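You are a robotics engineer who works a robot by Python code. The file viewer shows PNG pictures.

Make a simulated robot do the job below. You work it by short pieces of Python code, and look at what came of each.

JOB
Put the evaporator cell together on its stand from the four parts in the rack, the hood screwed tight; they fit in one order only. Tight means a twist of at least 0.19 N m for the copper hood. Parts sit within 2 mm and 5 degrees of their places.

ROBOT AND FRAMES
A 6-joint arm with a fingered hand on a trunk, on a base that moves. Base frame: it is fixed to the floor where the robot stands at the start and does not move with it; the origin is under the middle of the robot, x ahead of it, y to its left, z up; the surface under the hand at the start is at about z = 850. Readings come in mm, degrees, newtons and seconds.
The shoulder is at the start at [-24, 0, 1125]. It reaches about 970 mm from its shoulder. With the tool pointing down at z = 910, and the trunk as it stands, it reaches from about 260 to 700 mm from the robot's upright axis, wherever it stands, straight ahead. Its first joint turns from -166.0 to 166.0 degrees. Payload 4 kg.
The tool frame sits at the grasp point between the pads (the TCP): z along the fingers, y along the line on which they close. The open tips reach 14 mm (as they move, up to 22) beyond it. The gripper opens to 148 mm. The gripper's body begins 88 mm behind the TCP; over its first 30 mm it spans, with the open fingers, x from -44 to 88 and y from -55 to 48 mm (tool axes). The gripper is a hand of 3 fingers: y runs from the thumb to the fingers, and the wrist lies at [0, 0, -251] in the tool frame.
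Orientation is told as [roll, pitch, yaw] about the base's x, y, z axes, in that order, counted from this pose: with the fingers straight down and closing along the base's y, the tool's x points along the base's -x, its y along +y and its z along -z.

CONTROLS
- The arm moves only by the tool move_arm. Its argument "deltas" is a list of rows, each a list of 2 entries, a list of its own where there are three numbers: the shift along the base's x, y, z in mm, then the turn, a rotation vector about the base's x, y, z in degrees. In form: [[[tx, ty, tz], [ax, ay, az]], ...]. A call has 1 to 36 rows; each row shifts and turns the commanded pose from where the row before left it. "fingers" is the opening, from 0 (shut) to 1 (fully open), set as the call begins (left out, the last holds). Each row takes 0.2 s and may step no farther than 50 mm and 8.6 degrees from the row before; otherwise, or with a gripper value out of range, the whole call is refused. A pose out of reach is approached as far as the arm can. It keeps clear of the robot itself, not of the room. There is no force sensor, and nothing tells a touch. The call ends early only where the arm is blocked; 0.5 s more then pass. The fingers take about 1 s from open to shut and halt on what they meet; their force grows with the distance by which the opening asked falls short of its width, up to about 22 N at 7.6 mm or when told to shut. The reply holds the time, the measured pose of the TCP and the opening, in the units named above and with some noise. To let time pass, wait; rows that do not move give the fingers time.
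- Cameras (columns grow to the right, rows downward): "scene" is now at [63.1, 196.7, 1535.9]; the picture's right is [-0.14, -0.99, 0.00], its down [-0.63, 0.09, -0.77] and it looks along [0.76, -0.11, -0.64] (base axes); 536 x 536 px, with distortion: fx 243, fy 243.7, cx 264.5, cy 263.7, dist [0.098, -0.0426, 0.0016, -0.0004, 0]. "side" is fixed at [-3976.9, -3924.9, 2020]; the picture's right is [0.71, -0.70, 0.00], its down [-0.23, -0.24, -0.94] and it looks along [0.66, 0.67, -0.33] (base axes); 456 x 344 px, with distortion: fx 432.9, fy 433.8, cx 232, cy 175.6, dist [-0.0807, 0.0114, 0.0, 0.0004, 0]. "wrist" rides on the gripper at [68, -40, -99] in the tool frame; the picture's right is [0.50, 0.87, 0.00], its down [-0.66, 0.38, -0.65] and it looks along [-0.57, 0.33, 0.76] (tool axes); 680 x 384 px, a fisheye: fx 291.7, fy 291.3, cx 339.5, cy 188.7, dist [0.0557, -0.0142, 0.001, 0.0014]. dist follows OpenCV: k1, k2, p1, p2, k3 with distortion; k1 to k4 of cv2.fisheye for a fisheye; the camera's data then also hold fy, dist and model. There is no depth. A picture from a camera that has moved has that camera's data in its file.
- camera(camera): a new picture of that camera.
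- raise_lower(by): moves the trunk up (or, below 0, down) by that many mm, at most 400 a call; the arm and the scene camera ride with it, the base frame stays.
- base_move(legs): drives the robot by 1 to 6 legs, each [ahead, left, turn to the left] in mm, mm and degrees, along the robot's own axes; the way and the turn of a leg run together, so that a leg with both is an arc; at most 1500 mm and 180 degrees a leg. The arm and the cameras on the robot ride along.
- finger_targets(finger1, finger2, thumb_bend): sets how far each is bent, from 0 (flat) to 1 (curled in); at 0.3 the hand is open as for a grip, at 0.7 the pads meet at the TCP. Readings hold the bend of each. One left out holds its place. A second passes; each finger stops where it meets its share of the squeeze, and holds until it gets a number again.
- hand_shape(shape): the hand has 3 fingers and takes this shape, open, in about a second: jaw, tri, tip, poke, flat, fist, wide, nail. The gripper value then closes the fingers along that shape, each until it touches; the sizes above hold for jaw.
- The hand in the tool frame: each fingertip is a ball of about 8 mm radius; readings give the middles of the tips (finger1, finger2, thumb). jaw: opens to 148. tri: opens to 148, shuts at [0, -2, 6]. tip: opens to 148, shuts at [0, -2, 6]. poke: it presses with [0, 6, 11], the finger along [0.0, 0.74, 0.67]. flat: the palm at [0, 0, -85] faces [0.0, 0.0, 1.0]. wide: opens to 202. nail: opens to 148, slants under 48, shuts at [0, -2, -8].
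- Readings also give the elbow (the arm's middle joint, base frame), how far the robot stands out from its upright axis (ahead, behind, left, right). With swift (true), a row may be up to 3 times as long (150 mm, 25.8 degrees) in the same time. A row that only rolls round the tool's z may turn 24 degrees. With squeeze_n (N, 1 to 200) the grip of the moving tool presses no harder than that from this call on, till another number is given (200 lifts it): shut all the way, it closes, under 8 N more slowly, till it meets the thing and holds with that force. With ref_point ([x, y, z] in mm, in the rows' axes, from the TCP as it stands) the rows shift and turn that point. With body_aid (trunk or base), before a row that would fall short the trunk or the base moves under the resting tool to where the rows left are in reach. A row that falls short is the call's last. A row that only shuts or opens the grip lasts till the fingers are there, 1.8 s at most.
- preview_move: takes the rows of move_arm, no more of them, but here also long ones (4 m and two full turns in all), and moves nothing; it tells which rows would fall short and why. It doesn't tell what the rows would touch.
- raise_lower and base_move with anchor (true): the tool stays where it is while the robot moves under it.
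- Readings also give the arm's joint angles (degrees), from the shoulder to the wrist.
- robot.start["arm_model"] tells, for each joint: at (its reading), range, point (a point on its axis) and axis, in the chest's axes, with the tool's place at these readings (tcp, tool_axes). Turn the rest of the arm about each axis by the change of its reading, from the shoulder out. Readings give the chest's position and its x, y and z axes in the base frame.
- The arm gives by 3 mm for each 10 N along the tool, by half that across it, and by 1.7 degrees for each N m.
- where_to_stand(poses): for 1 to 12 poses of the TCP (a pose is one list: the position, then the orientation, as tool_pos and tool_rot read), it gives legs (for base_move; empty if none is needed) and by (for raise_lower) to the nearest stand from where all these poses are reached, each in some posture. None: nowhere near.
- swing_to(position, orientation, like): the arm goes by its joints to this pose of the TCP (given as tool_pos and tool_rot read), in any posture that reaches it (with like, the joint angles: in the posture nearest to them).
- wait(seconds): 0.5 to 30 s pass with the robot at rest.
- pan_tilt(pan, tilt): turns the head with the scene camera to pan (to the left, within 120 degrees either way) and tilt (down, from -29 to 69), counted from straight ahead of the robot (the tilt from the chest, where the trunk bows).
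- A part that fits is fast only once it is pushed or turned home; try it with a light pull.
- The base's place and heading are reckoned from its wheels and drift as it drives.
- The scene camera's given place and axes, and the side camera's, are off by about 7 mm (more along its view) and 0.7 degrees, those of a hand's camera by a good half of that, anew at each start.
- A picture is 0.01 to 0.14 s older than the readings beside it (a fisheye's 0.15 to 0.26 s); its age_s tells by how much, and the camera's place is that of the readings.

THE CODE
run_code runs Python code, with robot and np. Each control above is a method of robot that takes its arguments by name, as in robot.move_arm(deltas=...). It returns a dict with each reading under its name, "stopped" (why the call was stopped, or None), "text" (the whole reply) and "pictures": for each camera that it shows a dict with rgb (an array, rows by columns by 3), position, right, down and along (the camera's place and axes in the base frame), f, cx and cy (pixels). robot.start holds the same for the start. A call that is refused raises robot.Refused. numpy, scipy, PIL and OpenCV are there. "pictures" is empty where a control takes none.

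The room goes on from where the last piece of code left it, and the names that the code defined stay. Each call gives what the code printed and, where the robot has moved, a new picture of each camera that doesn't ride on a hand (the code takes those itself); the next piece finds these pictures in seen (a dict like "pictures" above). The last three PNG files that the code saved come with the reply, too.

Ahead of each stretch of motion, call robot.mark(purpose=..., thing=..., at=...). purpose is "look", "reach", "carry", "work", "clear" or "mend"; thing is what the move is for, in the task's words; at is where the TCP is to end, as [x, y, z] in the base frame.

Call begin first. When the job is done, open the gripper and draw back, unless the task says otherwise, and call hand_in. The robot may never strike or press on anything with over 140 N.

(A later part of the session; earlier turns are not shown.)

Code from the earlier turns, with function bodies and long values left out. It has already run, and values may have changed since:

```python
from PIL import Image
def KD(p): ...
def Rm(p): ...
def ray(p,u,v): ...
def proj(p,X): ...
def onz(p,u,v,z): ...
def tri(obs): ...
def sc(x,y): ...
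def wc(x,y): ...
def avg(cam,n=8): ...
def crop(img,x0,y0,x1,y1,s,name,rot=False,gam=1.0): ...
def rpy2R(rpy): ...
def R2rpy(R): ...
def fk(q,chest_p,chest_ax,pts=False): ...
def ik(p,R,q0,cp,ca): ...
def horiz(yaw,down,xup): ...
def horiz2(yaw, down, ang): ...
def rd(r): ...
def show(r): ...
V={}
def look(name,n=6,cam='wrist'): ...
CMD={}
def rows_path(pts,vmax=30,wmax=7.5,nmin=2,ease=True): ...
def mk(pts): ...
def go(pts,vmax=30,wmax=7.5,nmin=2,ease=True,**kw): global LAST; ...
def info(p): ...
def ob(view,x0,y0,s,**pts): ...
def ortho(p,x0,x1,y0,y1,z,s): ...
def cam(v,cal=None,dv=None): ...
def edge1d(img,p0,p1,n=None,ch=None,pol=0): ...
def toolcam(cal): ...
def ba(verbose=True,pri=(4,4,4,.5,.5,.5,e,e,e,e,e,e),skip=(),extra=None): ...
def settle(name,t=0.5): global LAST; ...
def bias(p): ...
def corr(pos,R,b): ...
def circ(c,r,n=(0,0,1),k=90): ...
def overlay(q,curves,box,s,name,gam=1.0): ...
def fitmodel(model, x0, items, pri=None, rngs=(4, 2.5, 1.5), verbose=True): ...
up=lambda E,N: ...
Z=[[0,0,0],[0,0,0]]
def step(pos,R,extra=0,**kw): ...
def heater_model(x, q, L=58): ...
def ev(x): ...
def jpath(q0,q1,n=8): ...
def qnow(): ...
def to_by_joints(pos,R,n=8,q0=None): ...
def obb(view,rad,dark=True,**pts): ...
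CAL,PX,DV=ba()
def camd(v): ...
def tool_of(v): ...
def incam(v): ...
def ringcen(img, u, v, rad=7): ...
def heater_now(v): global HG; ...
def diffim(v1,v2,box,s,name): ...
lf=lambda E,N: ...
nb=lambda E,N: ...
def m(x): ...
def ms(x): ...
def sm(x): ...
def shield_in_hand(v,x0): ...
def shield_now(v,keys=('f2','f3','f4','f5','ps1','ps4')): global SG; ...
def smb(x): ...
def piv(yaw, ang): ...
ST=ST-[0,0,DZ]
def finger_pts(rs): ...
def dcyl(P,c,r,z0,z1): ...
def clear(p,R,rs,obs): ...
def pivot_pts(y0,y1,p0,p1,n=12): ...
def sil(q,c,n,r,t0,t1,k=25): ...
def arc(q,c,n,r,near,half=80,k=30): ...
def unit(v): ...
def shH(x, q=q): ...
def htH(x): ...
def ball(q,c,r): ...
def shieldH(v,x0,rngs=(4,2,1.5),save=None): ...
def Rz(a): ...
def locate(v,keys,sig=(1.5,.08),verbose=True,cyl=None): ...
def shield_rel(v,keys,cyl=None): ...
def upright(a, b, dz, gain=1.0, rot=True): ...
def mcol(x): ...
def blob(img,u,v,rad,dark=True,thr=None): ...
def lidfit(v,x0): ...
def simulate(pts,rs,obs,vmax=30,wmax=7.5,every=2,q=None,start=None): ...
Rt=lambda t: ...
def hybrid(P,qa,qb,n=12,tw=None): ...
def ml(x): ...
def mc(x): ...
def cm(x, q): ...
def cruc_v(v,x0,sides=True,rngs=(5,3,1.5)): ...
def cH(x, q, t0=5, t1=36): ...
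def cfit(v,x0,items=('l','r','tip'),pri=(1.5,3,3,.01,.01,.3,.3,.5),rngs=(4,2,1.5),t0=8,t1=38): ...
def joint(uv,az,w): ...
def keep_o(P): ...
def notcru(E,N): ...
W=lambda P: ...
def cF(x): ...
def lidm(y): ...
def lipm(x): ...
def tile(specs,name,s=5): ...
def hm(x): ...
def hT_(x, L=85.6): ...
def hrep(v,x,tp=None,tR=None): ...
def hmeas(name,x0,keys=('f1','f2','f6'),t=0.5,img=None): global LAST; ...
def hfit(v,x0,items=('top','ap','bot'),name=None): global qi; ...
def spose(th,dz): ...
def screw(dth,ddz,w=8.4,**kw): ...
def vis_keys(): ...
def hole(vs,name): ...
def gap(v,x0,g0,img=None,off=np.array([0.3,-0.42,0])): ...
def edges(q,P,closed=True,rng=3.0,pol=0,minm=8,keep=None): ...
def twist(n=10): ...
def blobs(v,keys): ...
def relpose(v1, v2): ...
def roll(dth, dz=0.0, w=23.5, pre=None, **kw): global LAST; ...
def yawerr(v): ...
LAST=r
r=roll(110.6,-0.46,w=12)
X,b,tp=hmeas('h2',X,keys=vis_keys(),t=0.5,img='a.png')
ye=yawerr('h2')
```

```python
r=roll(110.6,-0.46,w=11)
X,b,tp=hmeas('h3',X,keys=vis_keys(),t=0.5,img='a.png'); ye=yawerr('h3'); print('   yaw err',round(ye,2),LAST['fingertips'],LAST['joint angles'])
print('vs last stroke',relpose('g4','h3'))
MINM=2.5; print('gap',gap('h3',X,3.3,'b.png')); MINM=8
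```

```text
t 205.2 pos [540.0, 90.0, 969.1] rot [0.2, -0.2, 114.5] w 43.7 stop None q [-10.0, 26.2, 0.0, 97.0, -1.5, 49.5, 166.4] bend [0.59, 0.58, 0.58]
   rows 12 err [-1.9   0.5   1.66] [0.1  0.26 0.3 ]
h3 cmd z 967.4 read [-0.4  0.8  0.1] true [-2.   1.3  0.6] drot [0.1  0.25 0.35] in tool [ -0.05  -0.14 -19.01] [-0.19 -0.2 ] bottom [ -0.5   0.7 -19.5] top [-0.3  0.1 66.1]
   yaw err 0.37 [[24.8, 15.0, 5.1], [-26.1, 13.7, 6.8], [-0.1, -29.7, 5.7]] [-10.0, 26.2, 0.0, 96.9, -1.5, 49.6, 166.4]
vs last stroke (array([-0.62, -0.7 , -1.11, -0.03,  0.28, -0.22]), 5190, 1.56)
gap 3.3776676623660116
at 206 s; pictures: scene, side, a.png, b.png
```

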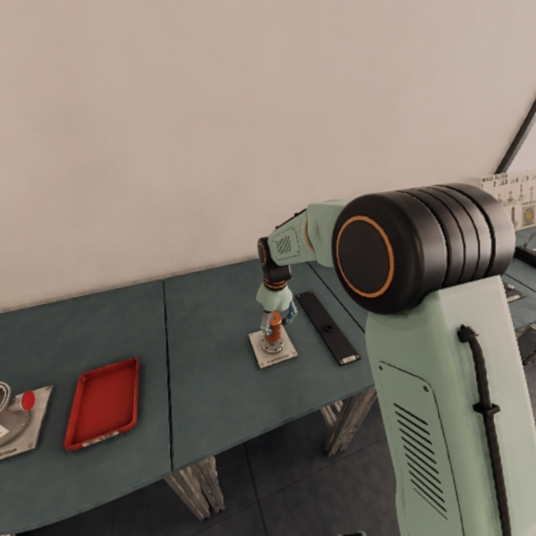

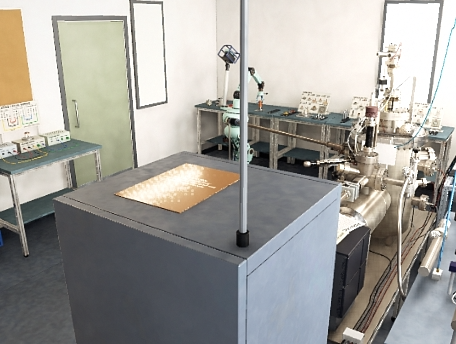

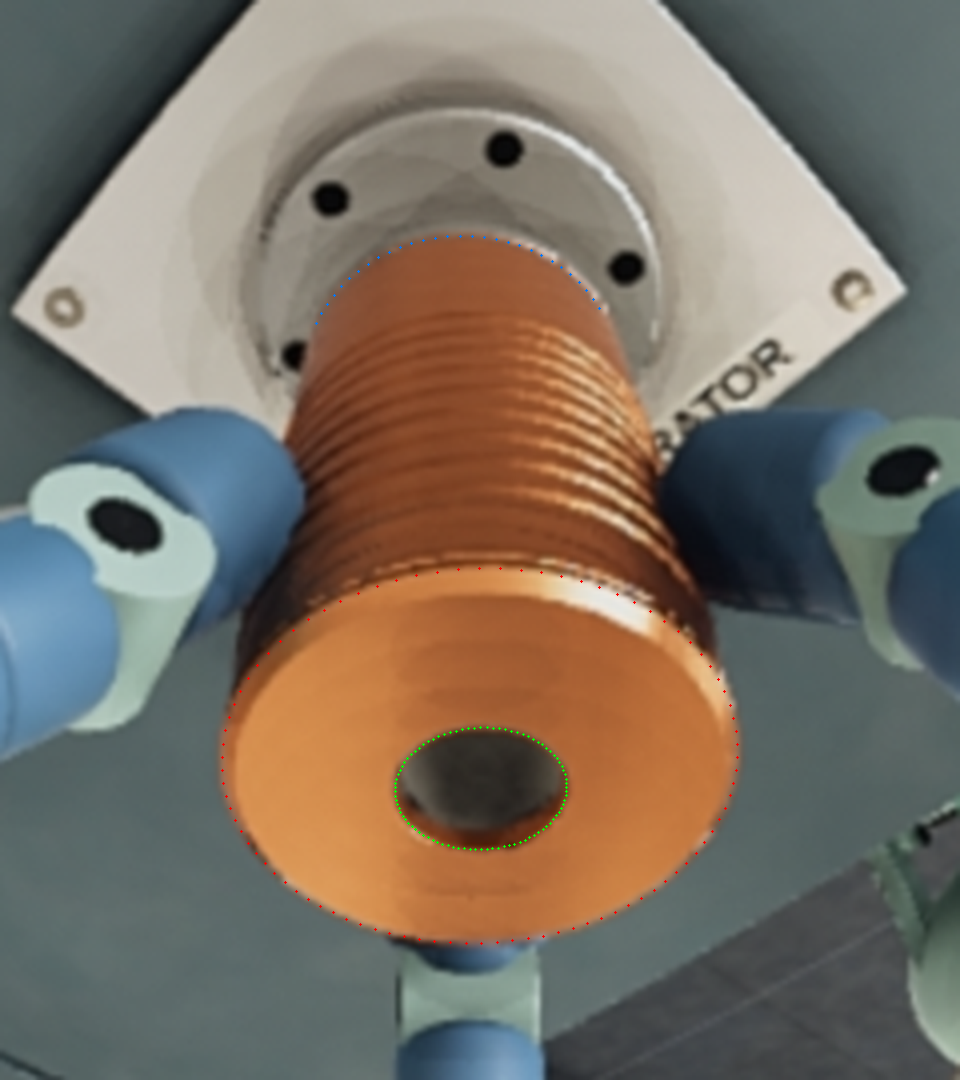

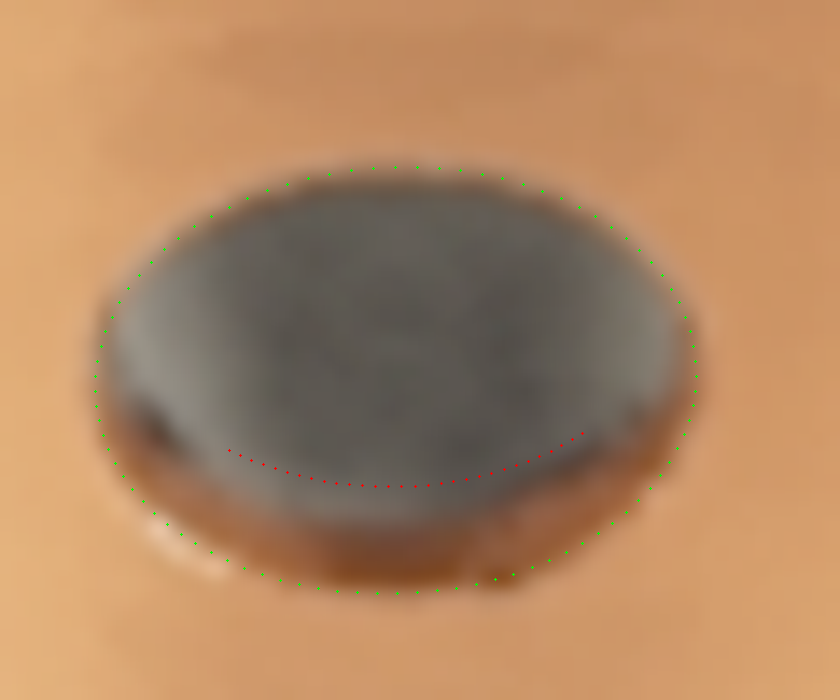

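```python
r=robot.move_arm(deltas=[Z],fingers=0.45); LAST=r
look('h4'); DV['h4']=DV['h3']; print('spring back',relpose('h3','h4'))
r=roll(-331.8,0)
r=robot.move_arm(deltas=[Z],fingers=0.0,squeeze_n=10); LAST=r; show(r); print(r['fingertips'])
X,b,tp=hmeas('i0',X,keys=vis_keys(),t=0); print('   yaw err',round(yawerr('i0'),2))
r=roll(70,-0.3,w=9)
X,b,tp=hmeas('i1',X,keys=vis_keys(),t=0.5,img='a.png'); ye=yawerr('i1'); print('   yaw err',round(ye,2),LAST['fingertips'],LAST['joint angles'])
diffim('i0','i1',(120,90,600,330),3,'c.png')
```

```text
spring back (array([-0.03, -1.16,  1.04,  0.04,  0.  ,  0.17]), 5212, 1.59)
t 211.0 pos [539.5, 89.7, 969.3] rot [0.1, 0.0, 86.3] w 66.8 stop None q [-10.2, 26.1, 0.0, 97.0, -1.6, 49.4, -165.2] bend [0.52, 0.52, 0.52]
   rows 16 err [-2.4   0.2   1.86] [0.01 0.1  0.3 ]
t 212.7 pos [541.1, 91.4, 969.3] rot [0.1, 0.0, 86.3] w 42.9 stop None q [-10.2, 26.2, 0.0, 97.0, -1.6, 49.4, -165.2] bend [0.59, 0.59, 0.58]
[[24.2, 15.3, 4.0], [-25.5, 14.8, 6.3], [0.2, -29.0, 6.2]]
i0 cmd z 967.4 read [-1.2  1.2  0.7] true [-1.7  2.1  0.2] drot [0.16 0.11 0.38] in tool [  0.78   0.15 -19.45] [-0.39 -0.16] bottom [ -0.2   0.8 -19.4] top [-0.3  0.  66.2]
   yaw err 0.38
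t 215.6 pos [541.3, 91.1, 969.6] rot [0.1, -0.2, 16.6] w 42.3 stop None q [-10.2, 26.0, 0.0, 97.3, -1.7, 49.0, -95.4] bend [0.58, 0.59, 0.58]
   rows 9 err [-0.6   1.6   2.46] [ 0.15 -0.16  0.6 ]
i1 cmd z 967.1 read [-1.3 -0.   1.2] true [-0.8  1.9  1. ] drot [ 0.1  -0.31  0.59] in tool [  0.92  -0.17 -18.88] [-0.05  0.26] bottom [  0.3   0.8 -19.5] top [-0.1  0.2 66.1]
   yaw err 0.59 [[25.5, 14.9, 5.8], [-25.5, 14.8, 6.3], [0.2, -29.0, 6.2]] [-10.2, 26.0, 0.0, 97.3, -1.7, 49.0, -95.4]
at 216 s; pictures: scene, side, a.png, c.png
```

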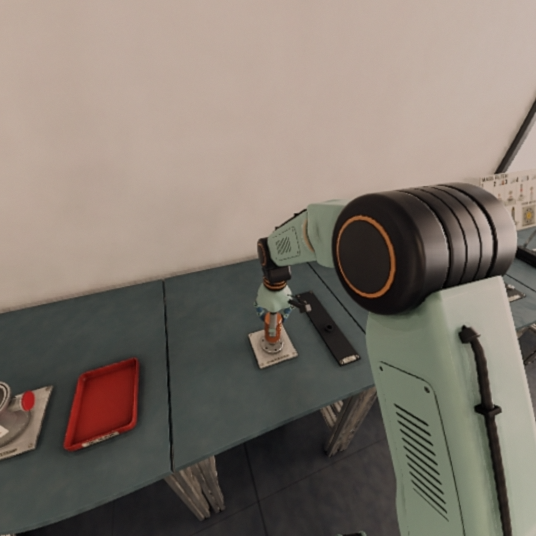

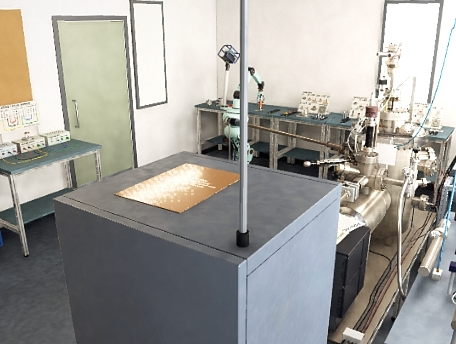

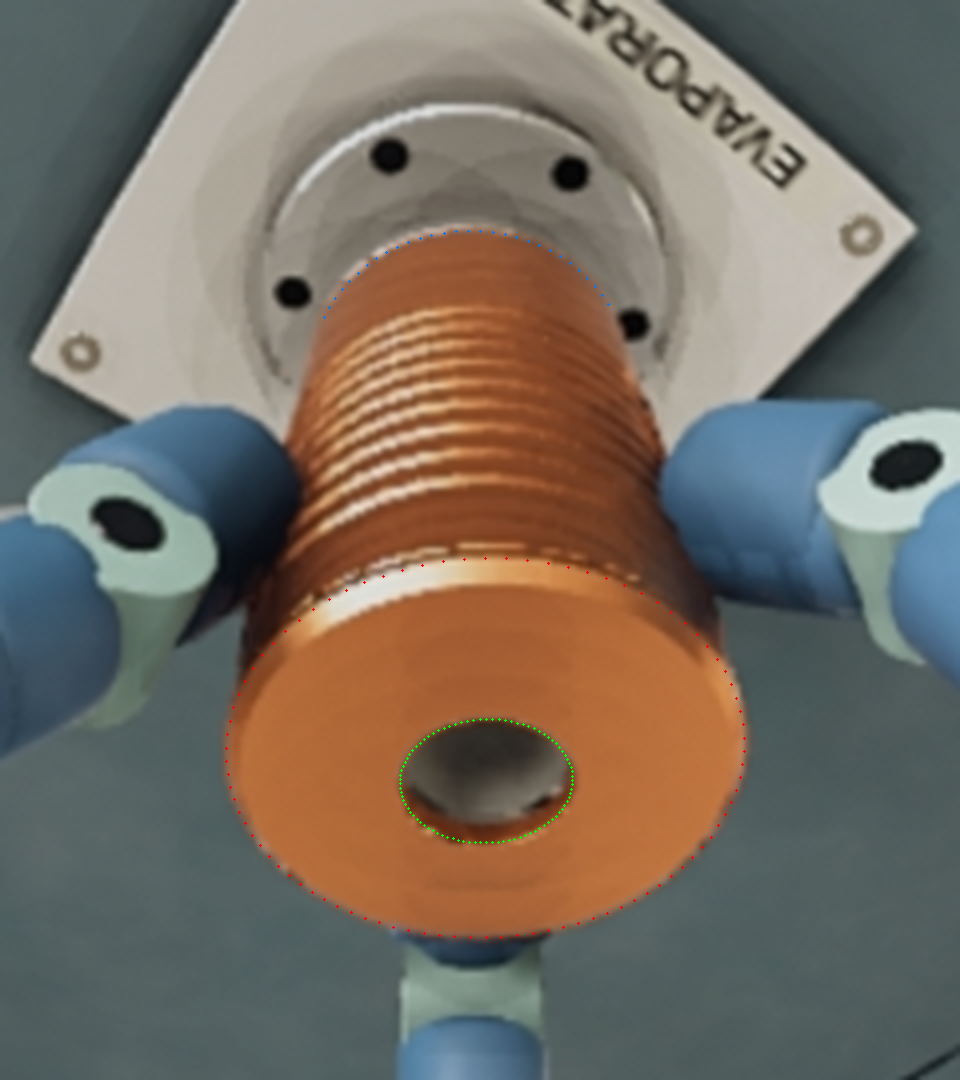

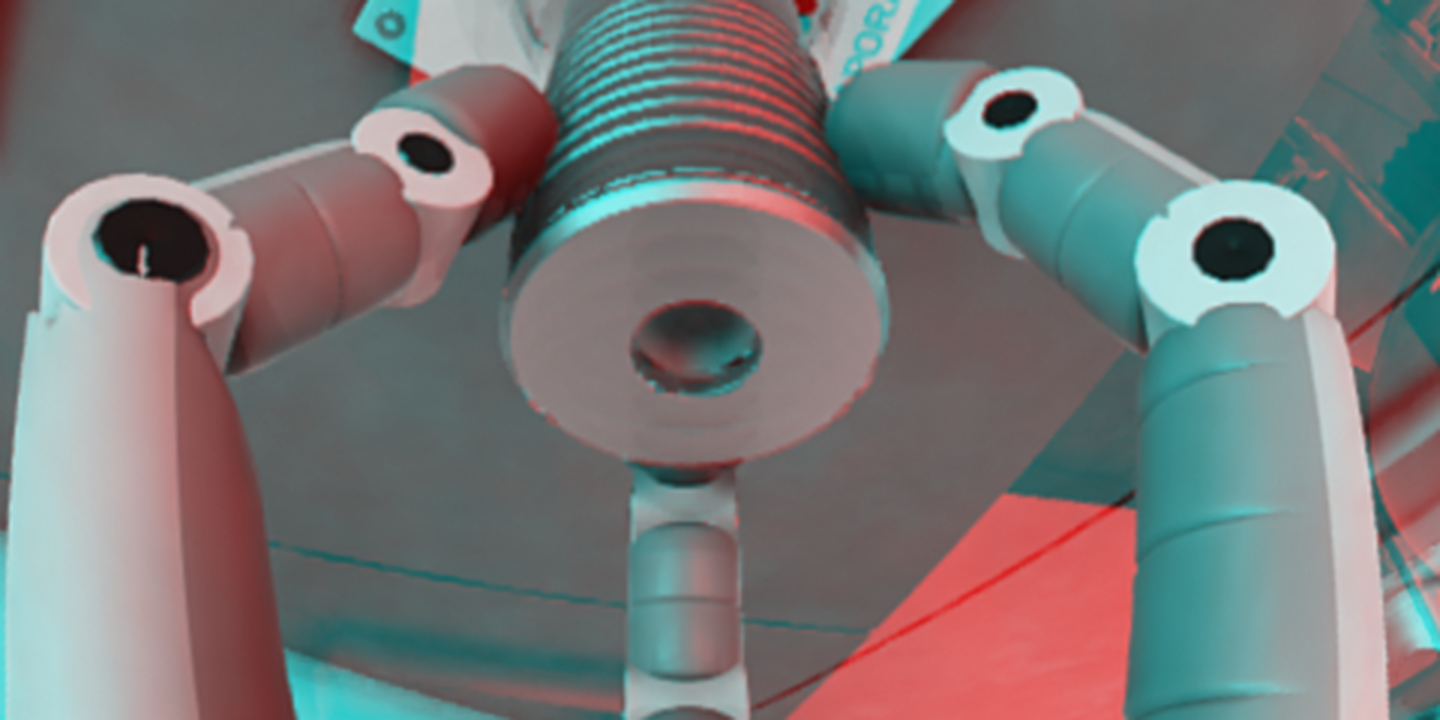

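```python
r=roll(40.6,-0.1,w=8)
X,b,tp=hmeas('i2',X,keys=vis_keys(),t=0.5,img='a.png'); ye=yawerr('i2'); print('   yaw err',round(ye,2),LAST['fingertips'],LAST['joint angles'])
print('vs last stroke',relpose('h1','i2'))
MINM=2.5; print('gap',gap('i2',X,4.0,'b.png')); MINM=8
diffim('h1','i2',(120,0,600,330),3,'c.png')
```

```text
t 217.8 pos [540.0, 89.0, 970.6] rot [-0.2, -0.2, -23.5] w 41.3 stop None q [-10.2, 26.0, 0.0, 97.2, -2.0, 49.4, -55.1] bend [0.58, 0.59, 0.59]
   rows 7 err [-1.9  -0.5   3.56] [-0.26 -0.1   1.1 ]
i2 cmd z 967.0 read [-1.3 -0.6  2.8] true [-0.9  0.5  2.1] drot [-0.16 -0.01  1.24] in tool [  0.64   0.48 -17.57] [-0.12  0.47] bottom [  0.8   0.4 -19.8] top [ 0.3  0.  65.7]
   yaw err 1.26 [[27.5, 12.9, 6.0], [-26.7, 14.1, 6.1], [-0.4, -28.3, 6.5]] [-10.2, 25.9, 0.0, 97.2, -2.0, 49.4, -55.3]
vs last stroke (array([ 0.03, -0.91,  0.4 , -0.17,  0.1 ,  0.79]), 6141, 1.59)
gap 3.9576596386976073
at 218 s; pictures: scene, side, a.png, b.png, c.png
```

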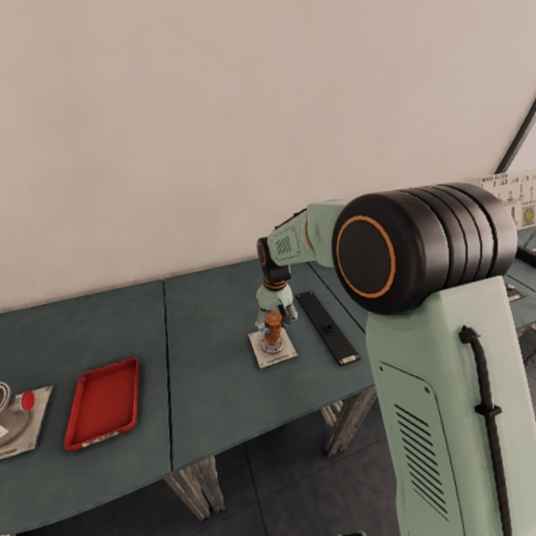

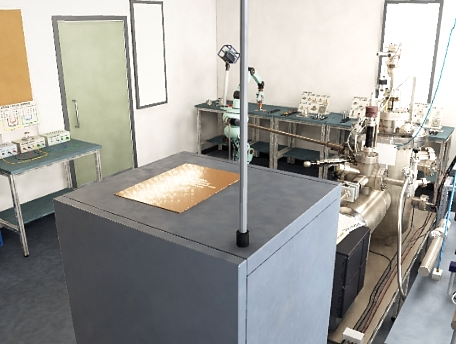

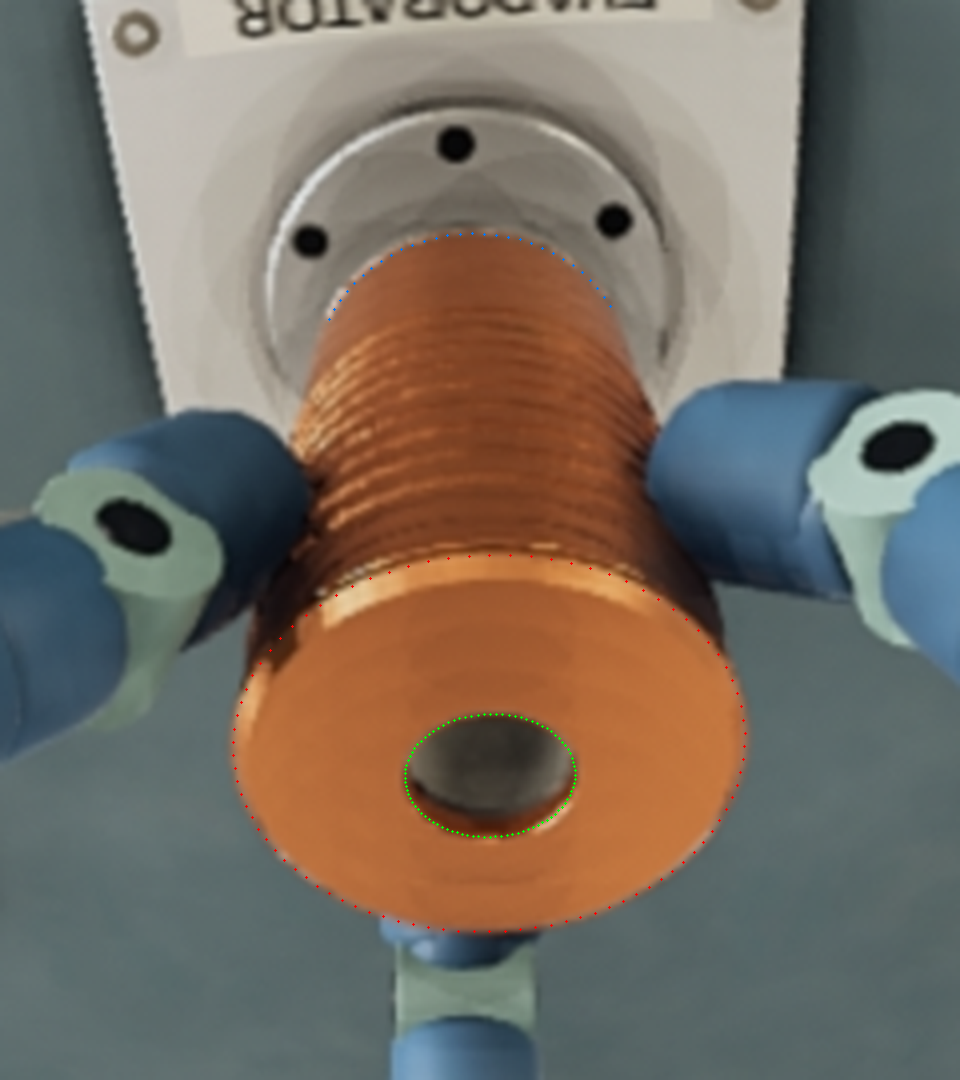

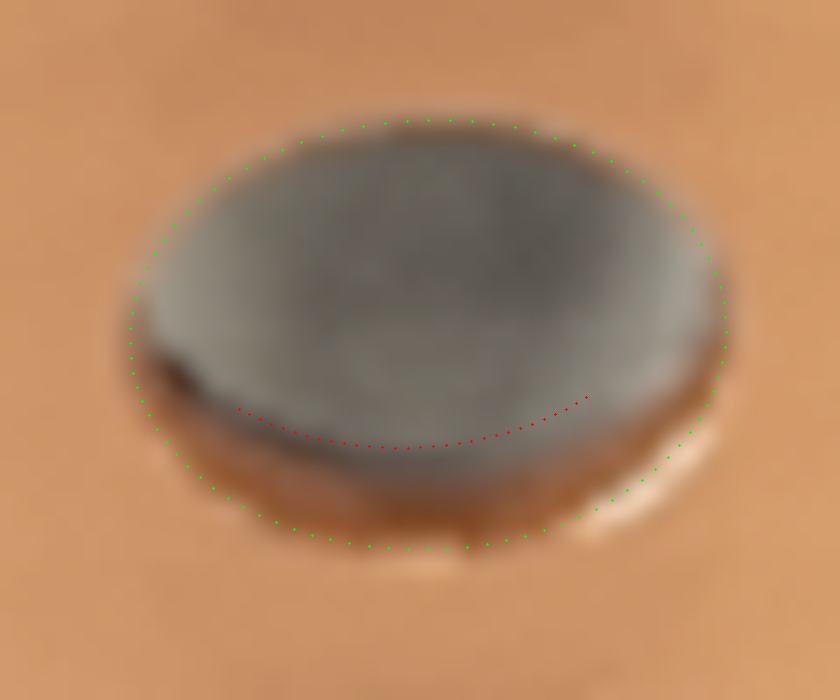

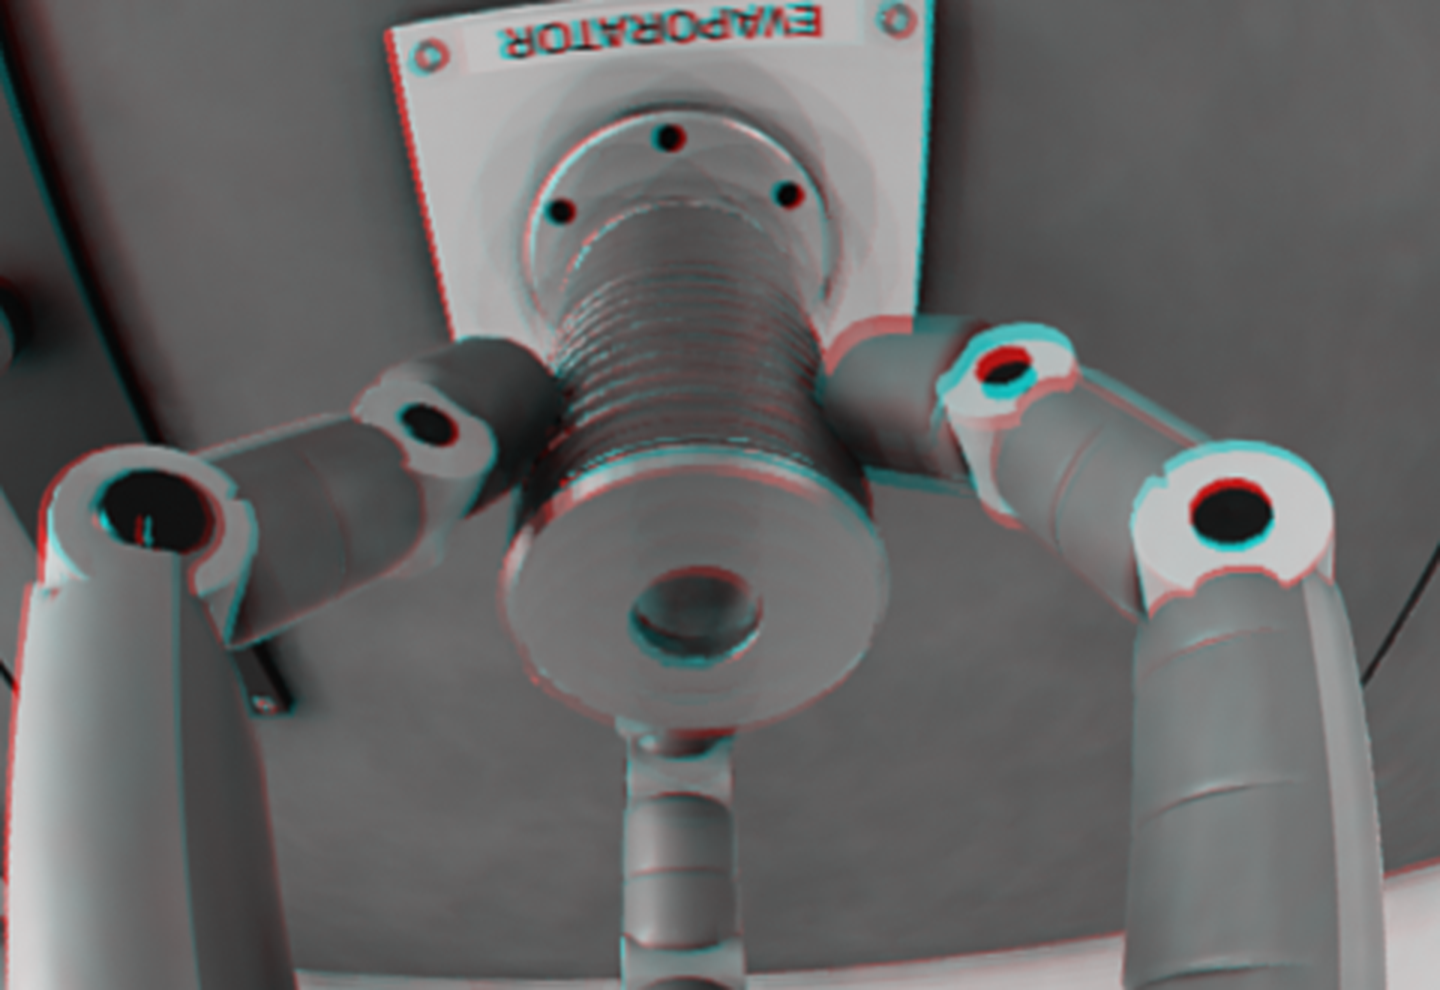

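```python
robot.mark(purpose='clear',thing='copper hood',at=[500,90,1090])
r=robot.move_arm(deltas=[Z],fingers=0.55); LAST=r; show(r)
X,b,tp=hmeas('i3',X,keys=vis_keys(),t=0,img='a.png'); print('   yaw err',round(yawerr('i3'),2),LAST['joint angles'])
sb=relpose('i2','i3'); print('spring back',sb,'twist N m',-sb[0][5]/1.7)
MINM=2.5; print('gap',gap('i3',X,4.0)); MINM=8
```

```text
t 220.1 pos [540.4, 89.2, 970.3] rot [-0.2, 0.0, -24.1] w 81.3 stop None q [-10.2, 26.1, 0.0, 96.9, -2.0, 49.6, -54.6] bend [0.48, 0.48, 0.48]
i3 cmd z 967.0 read [-0.5 -0.8  1.3] true [-0.8  0.9  2.8] drot [-0.19  0.02  0.54] in tool [  0.59   0.06 -16.72] [-0.17  0.47] bottom [  0.7   0.4 -20. ] top [ 0.2  0.1 65.6]
   yaw err 0.55 [-10.2, 26.1, 0.0, 96.9, -2.0, 49.6, -54.6]
spring back (array([-0.08,  0.37,  0.9 ,  0.01, -0.01, -0.73]), 6397, 1.49) twist N m 0.4294117647058823
gap 3.7541617476503926
at 220 s; pictures: scene, side, a.png
```

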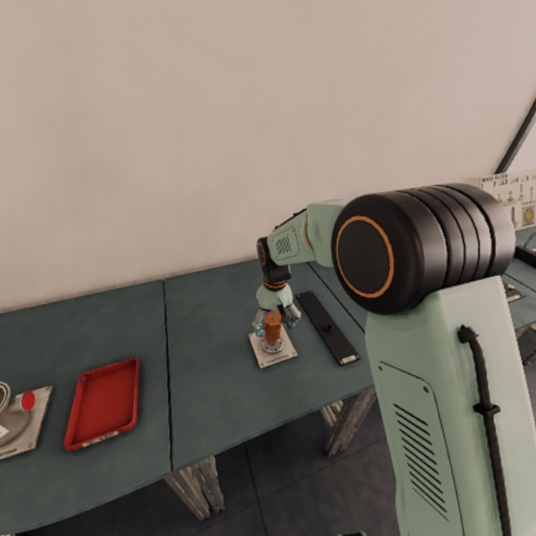

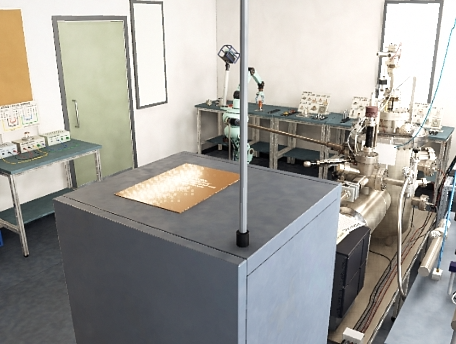

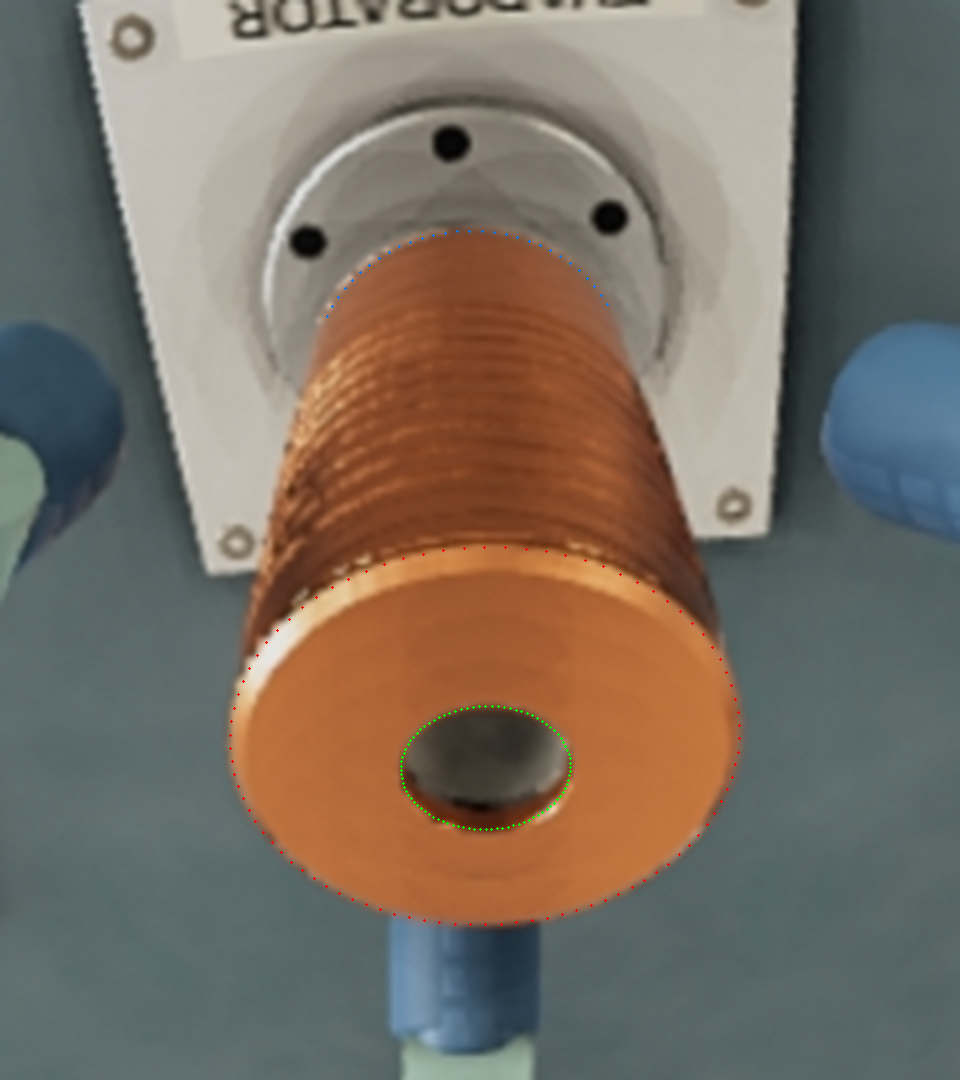

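```python
R=CMD['R']; p=CMD['p'].copy()
robot.mark(purpose='clear',thing='copper hood',at=[430,85,1070])
r=go([(p+[0,0,45],R),([510,88,1052],R),([430,85,1070],R)],vmax=26,fingers=0.7)
settle('z1',0.6)
Image.fromarray(V['z1']['rgb']).resize((1360,768),Image.LANCZOS).save('a.png')
tp,tR=locate('z1',['f2','f3','f4','ps1','ps2'])
q=camd('z1'); u,v=proj(q,ST+[0,0,5])[0]
crop(V['z1']['rgb'],int(u)-65,max(0,int(v)-75),int(u)+65,int(v)+75,7,'b.png')
s=look('sz',6,'scene'); u,v=proj(s,ST+[0,0,0])[0]; crop(s['rgb'],int(u)-50,int(v)-60,int(u)+110,int(v)+50,7,'c.png')
```

```text
t 222.3 pos [426.8, 85.2, 1073.2] rot [-0.1, -0.1, -24.1] w 102.8 stop None q [-12.9, 3.3, 0.0, 113.4, -2.2, 55.9, -51.9] bend [0.42, 0.42, 0.42]
   rows 9 err [-3.2  0.2  3.2] [-0.13 -0.05  0.5 ]
z1 tp [ 428.22   84.87 1072.24] rpy [ -0.16  -0.05 -24.07] vs cmd [-1.78 -0.13  2.24] [-0.17  0.03  0.53]
z1 dv [ 0.82  0.48  0.02  0.01 -0.01  0.01] sd [0.48 0.33 0.75] {'f2': [0.0, 0.1], 'f3': [-0.1, -0.0], 'f4': [-0.1, 0.0], 'ps1': [0.1, -0.0], 'ps2': [0.0, -0.1]}
  true tool [ 429.04   85.35 1072.27] vs cmd [-0.96  0.35  2.27]
at 223 s; pictures: scene, side, a.png, b.png, c.png
```

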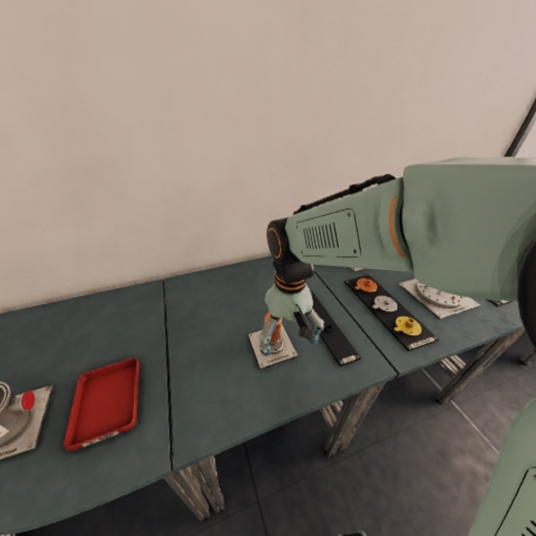

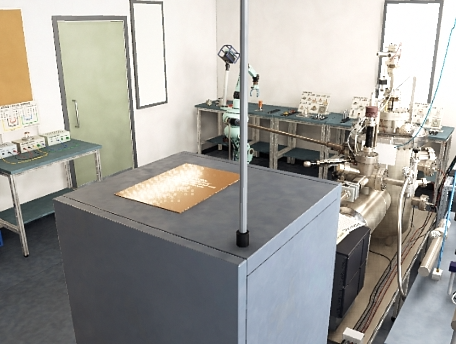

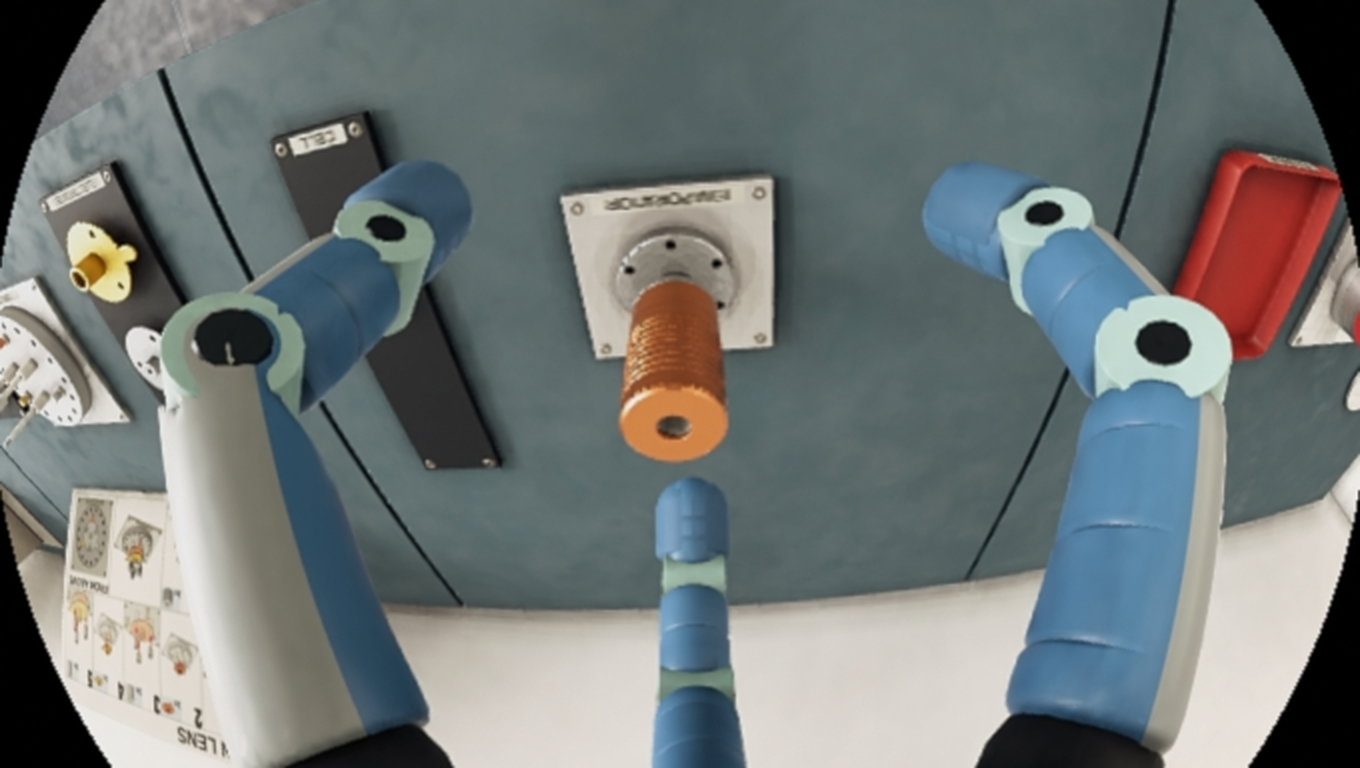

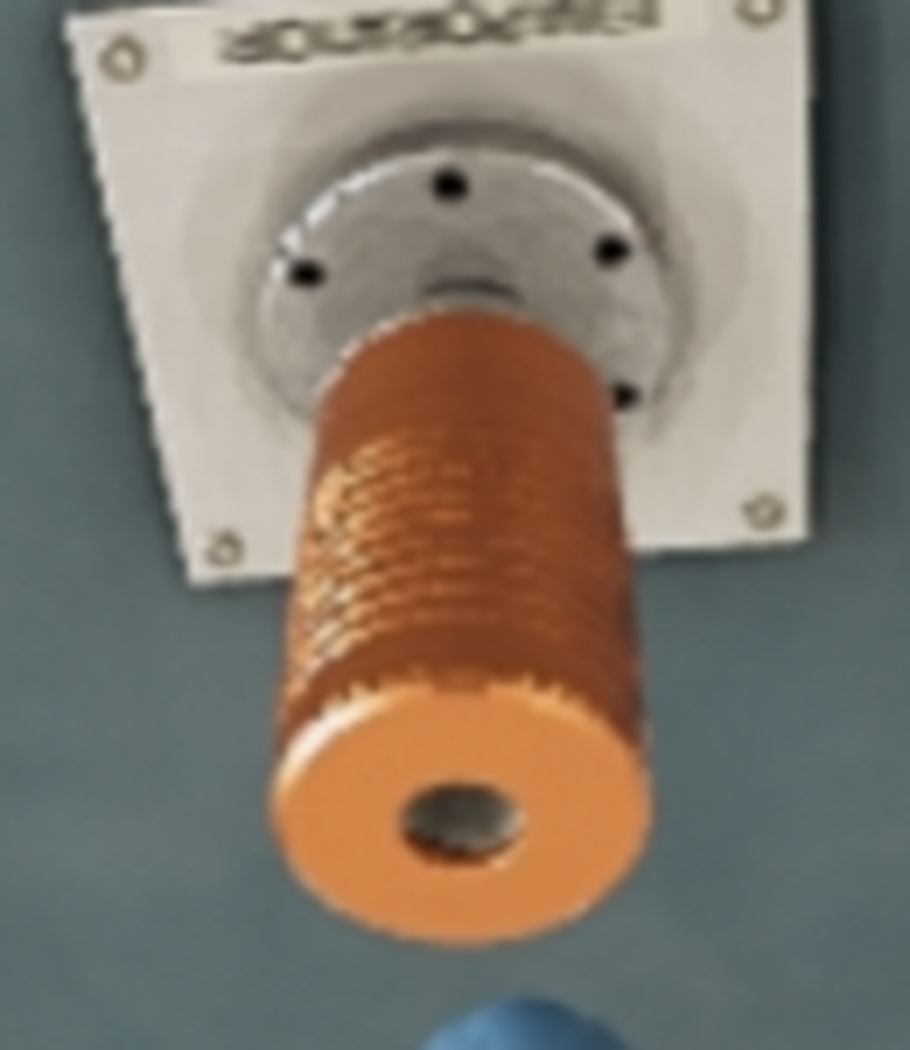

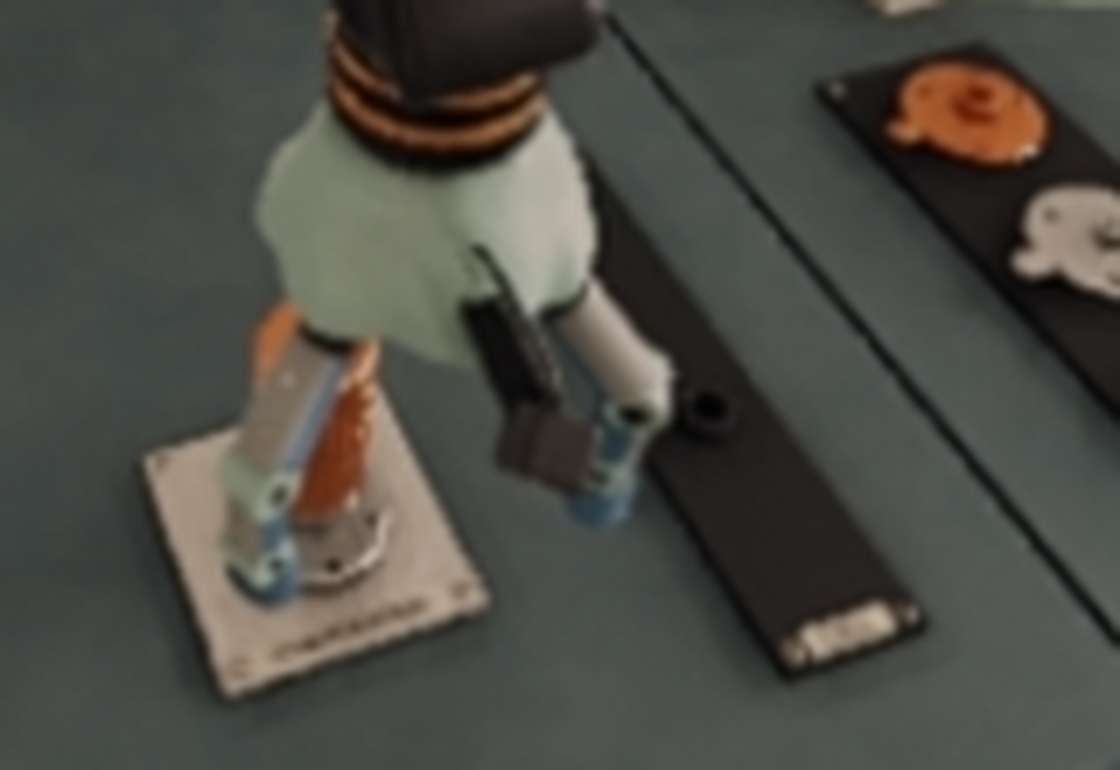

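Request:
hand_in()

```text
Handed in.
```

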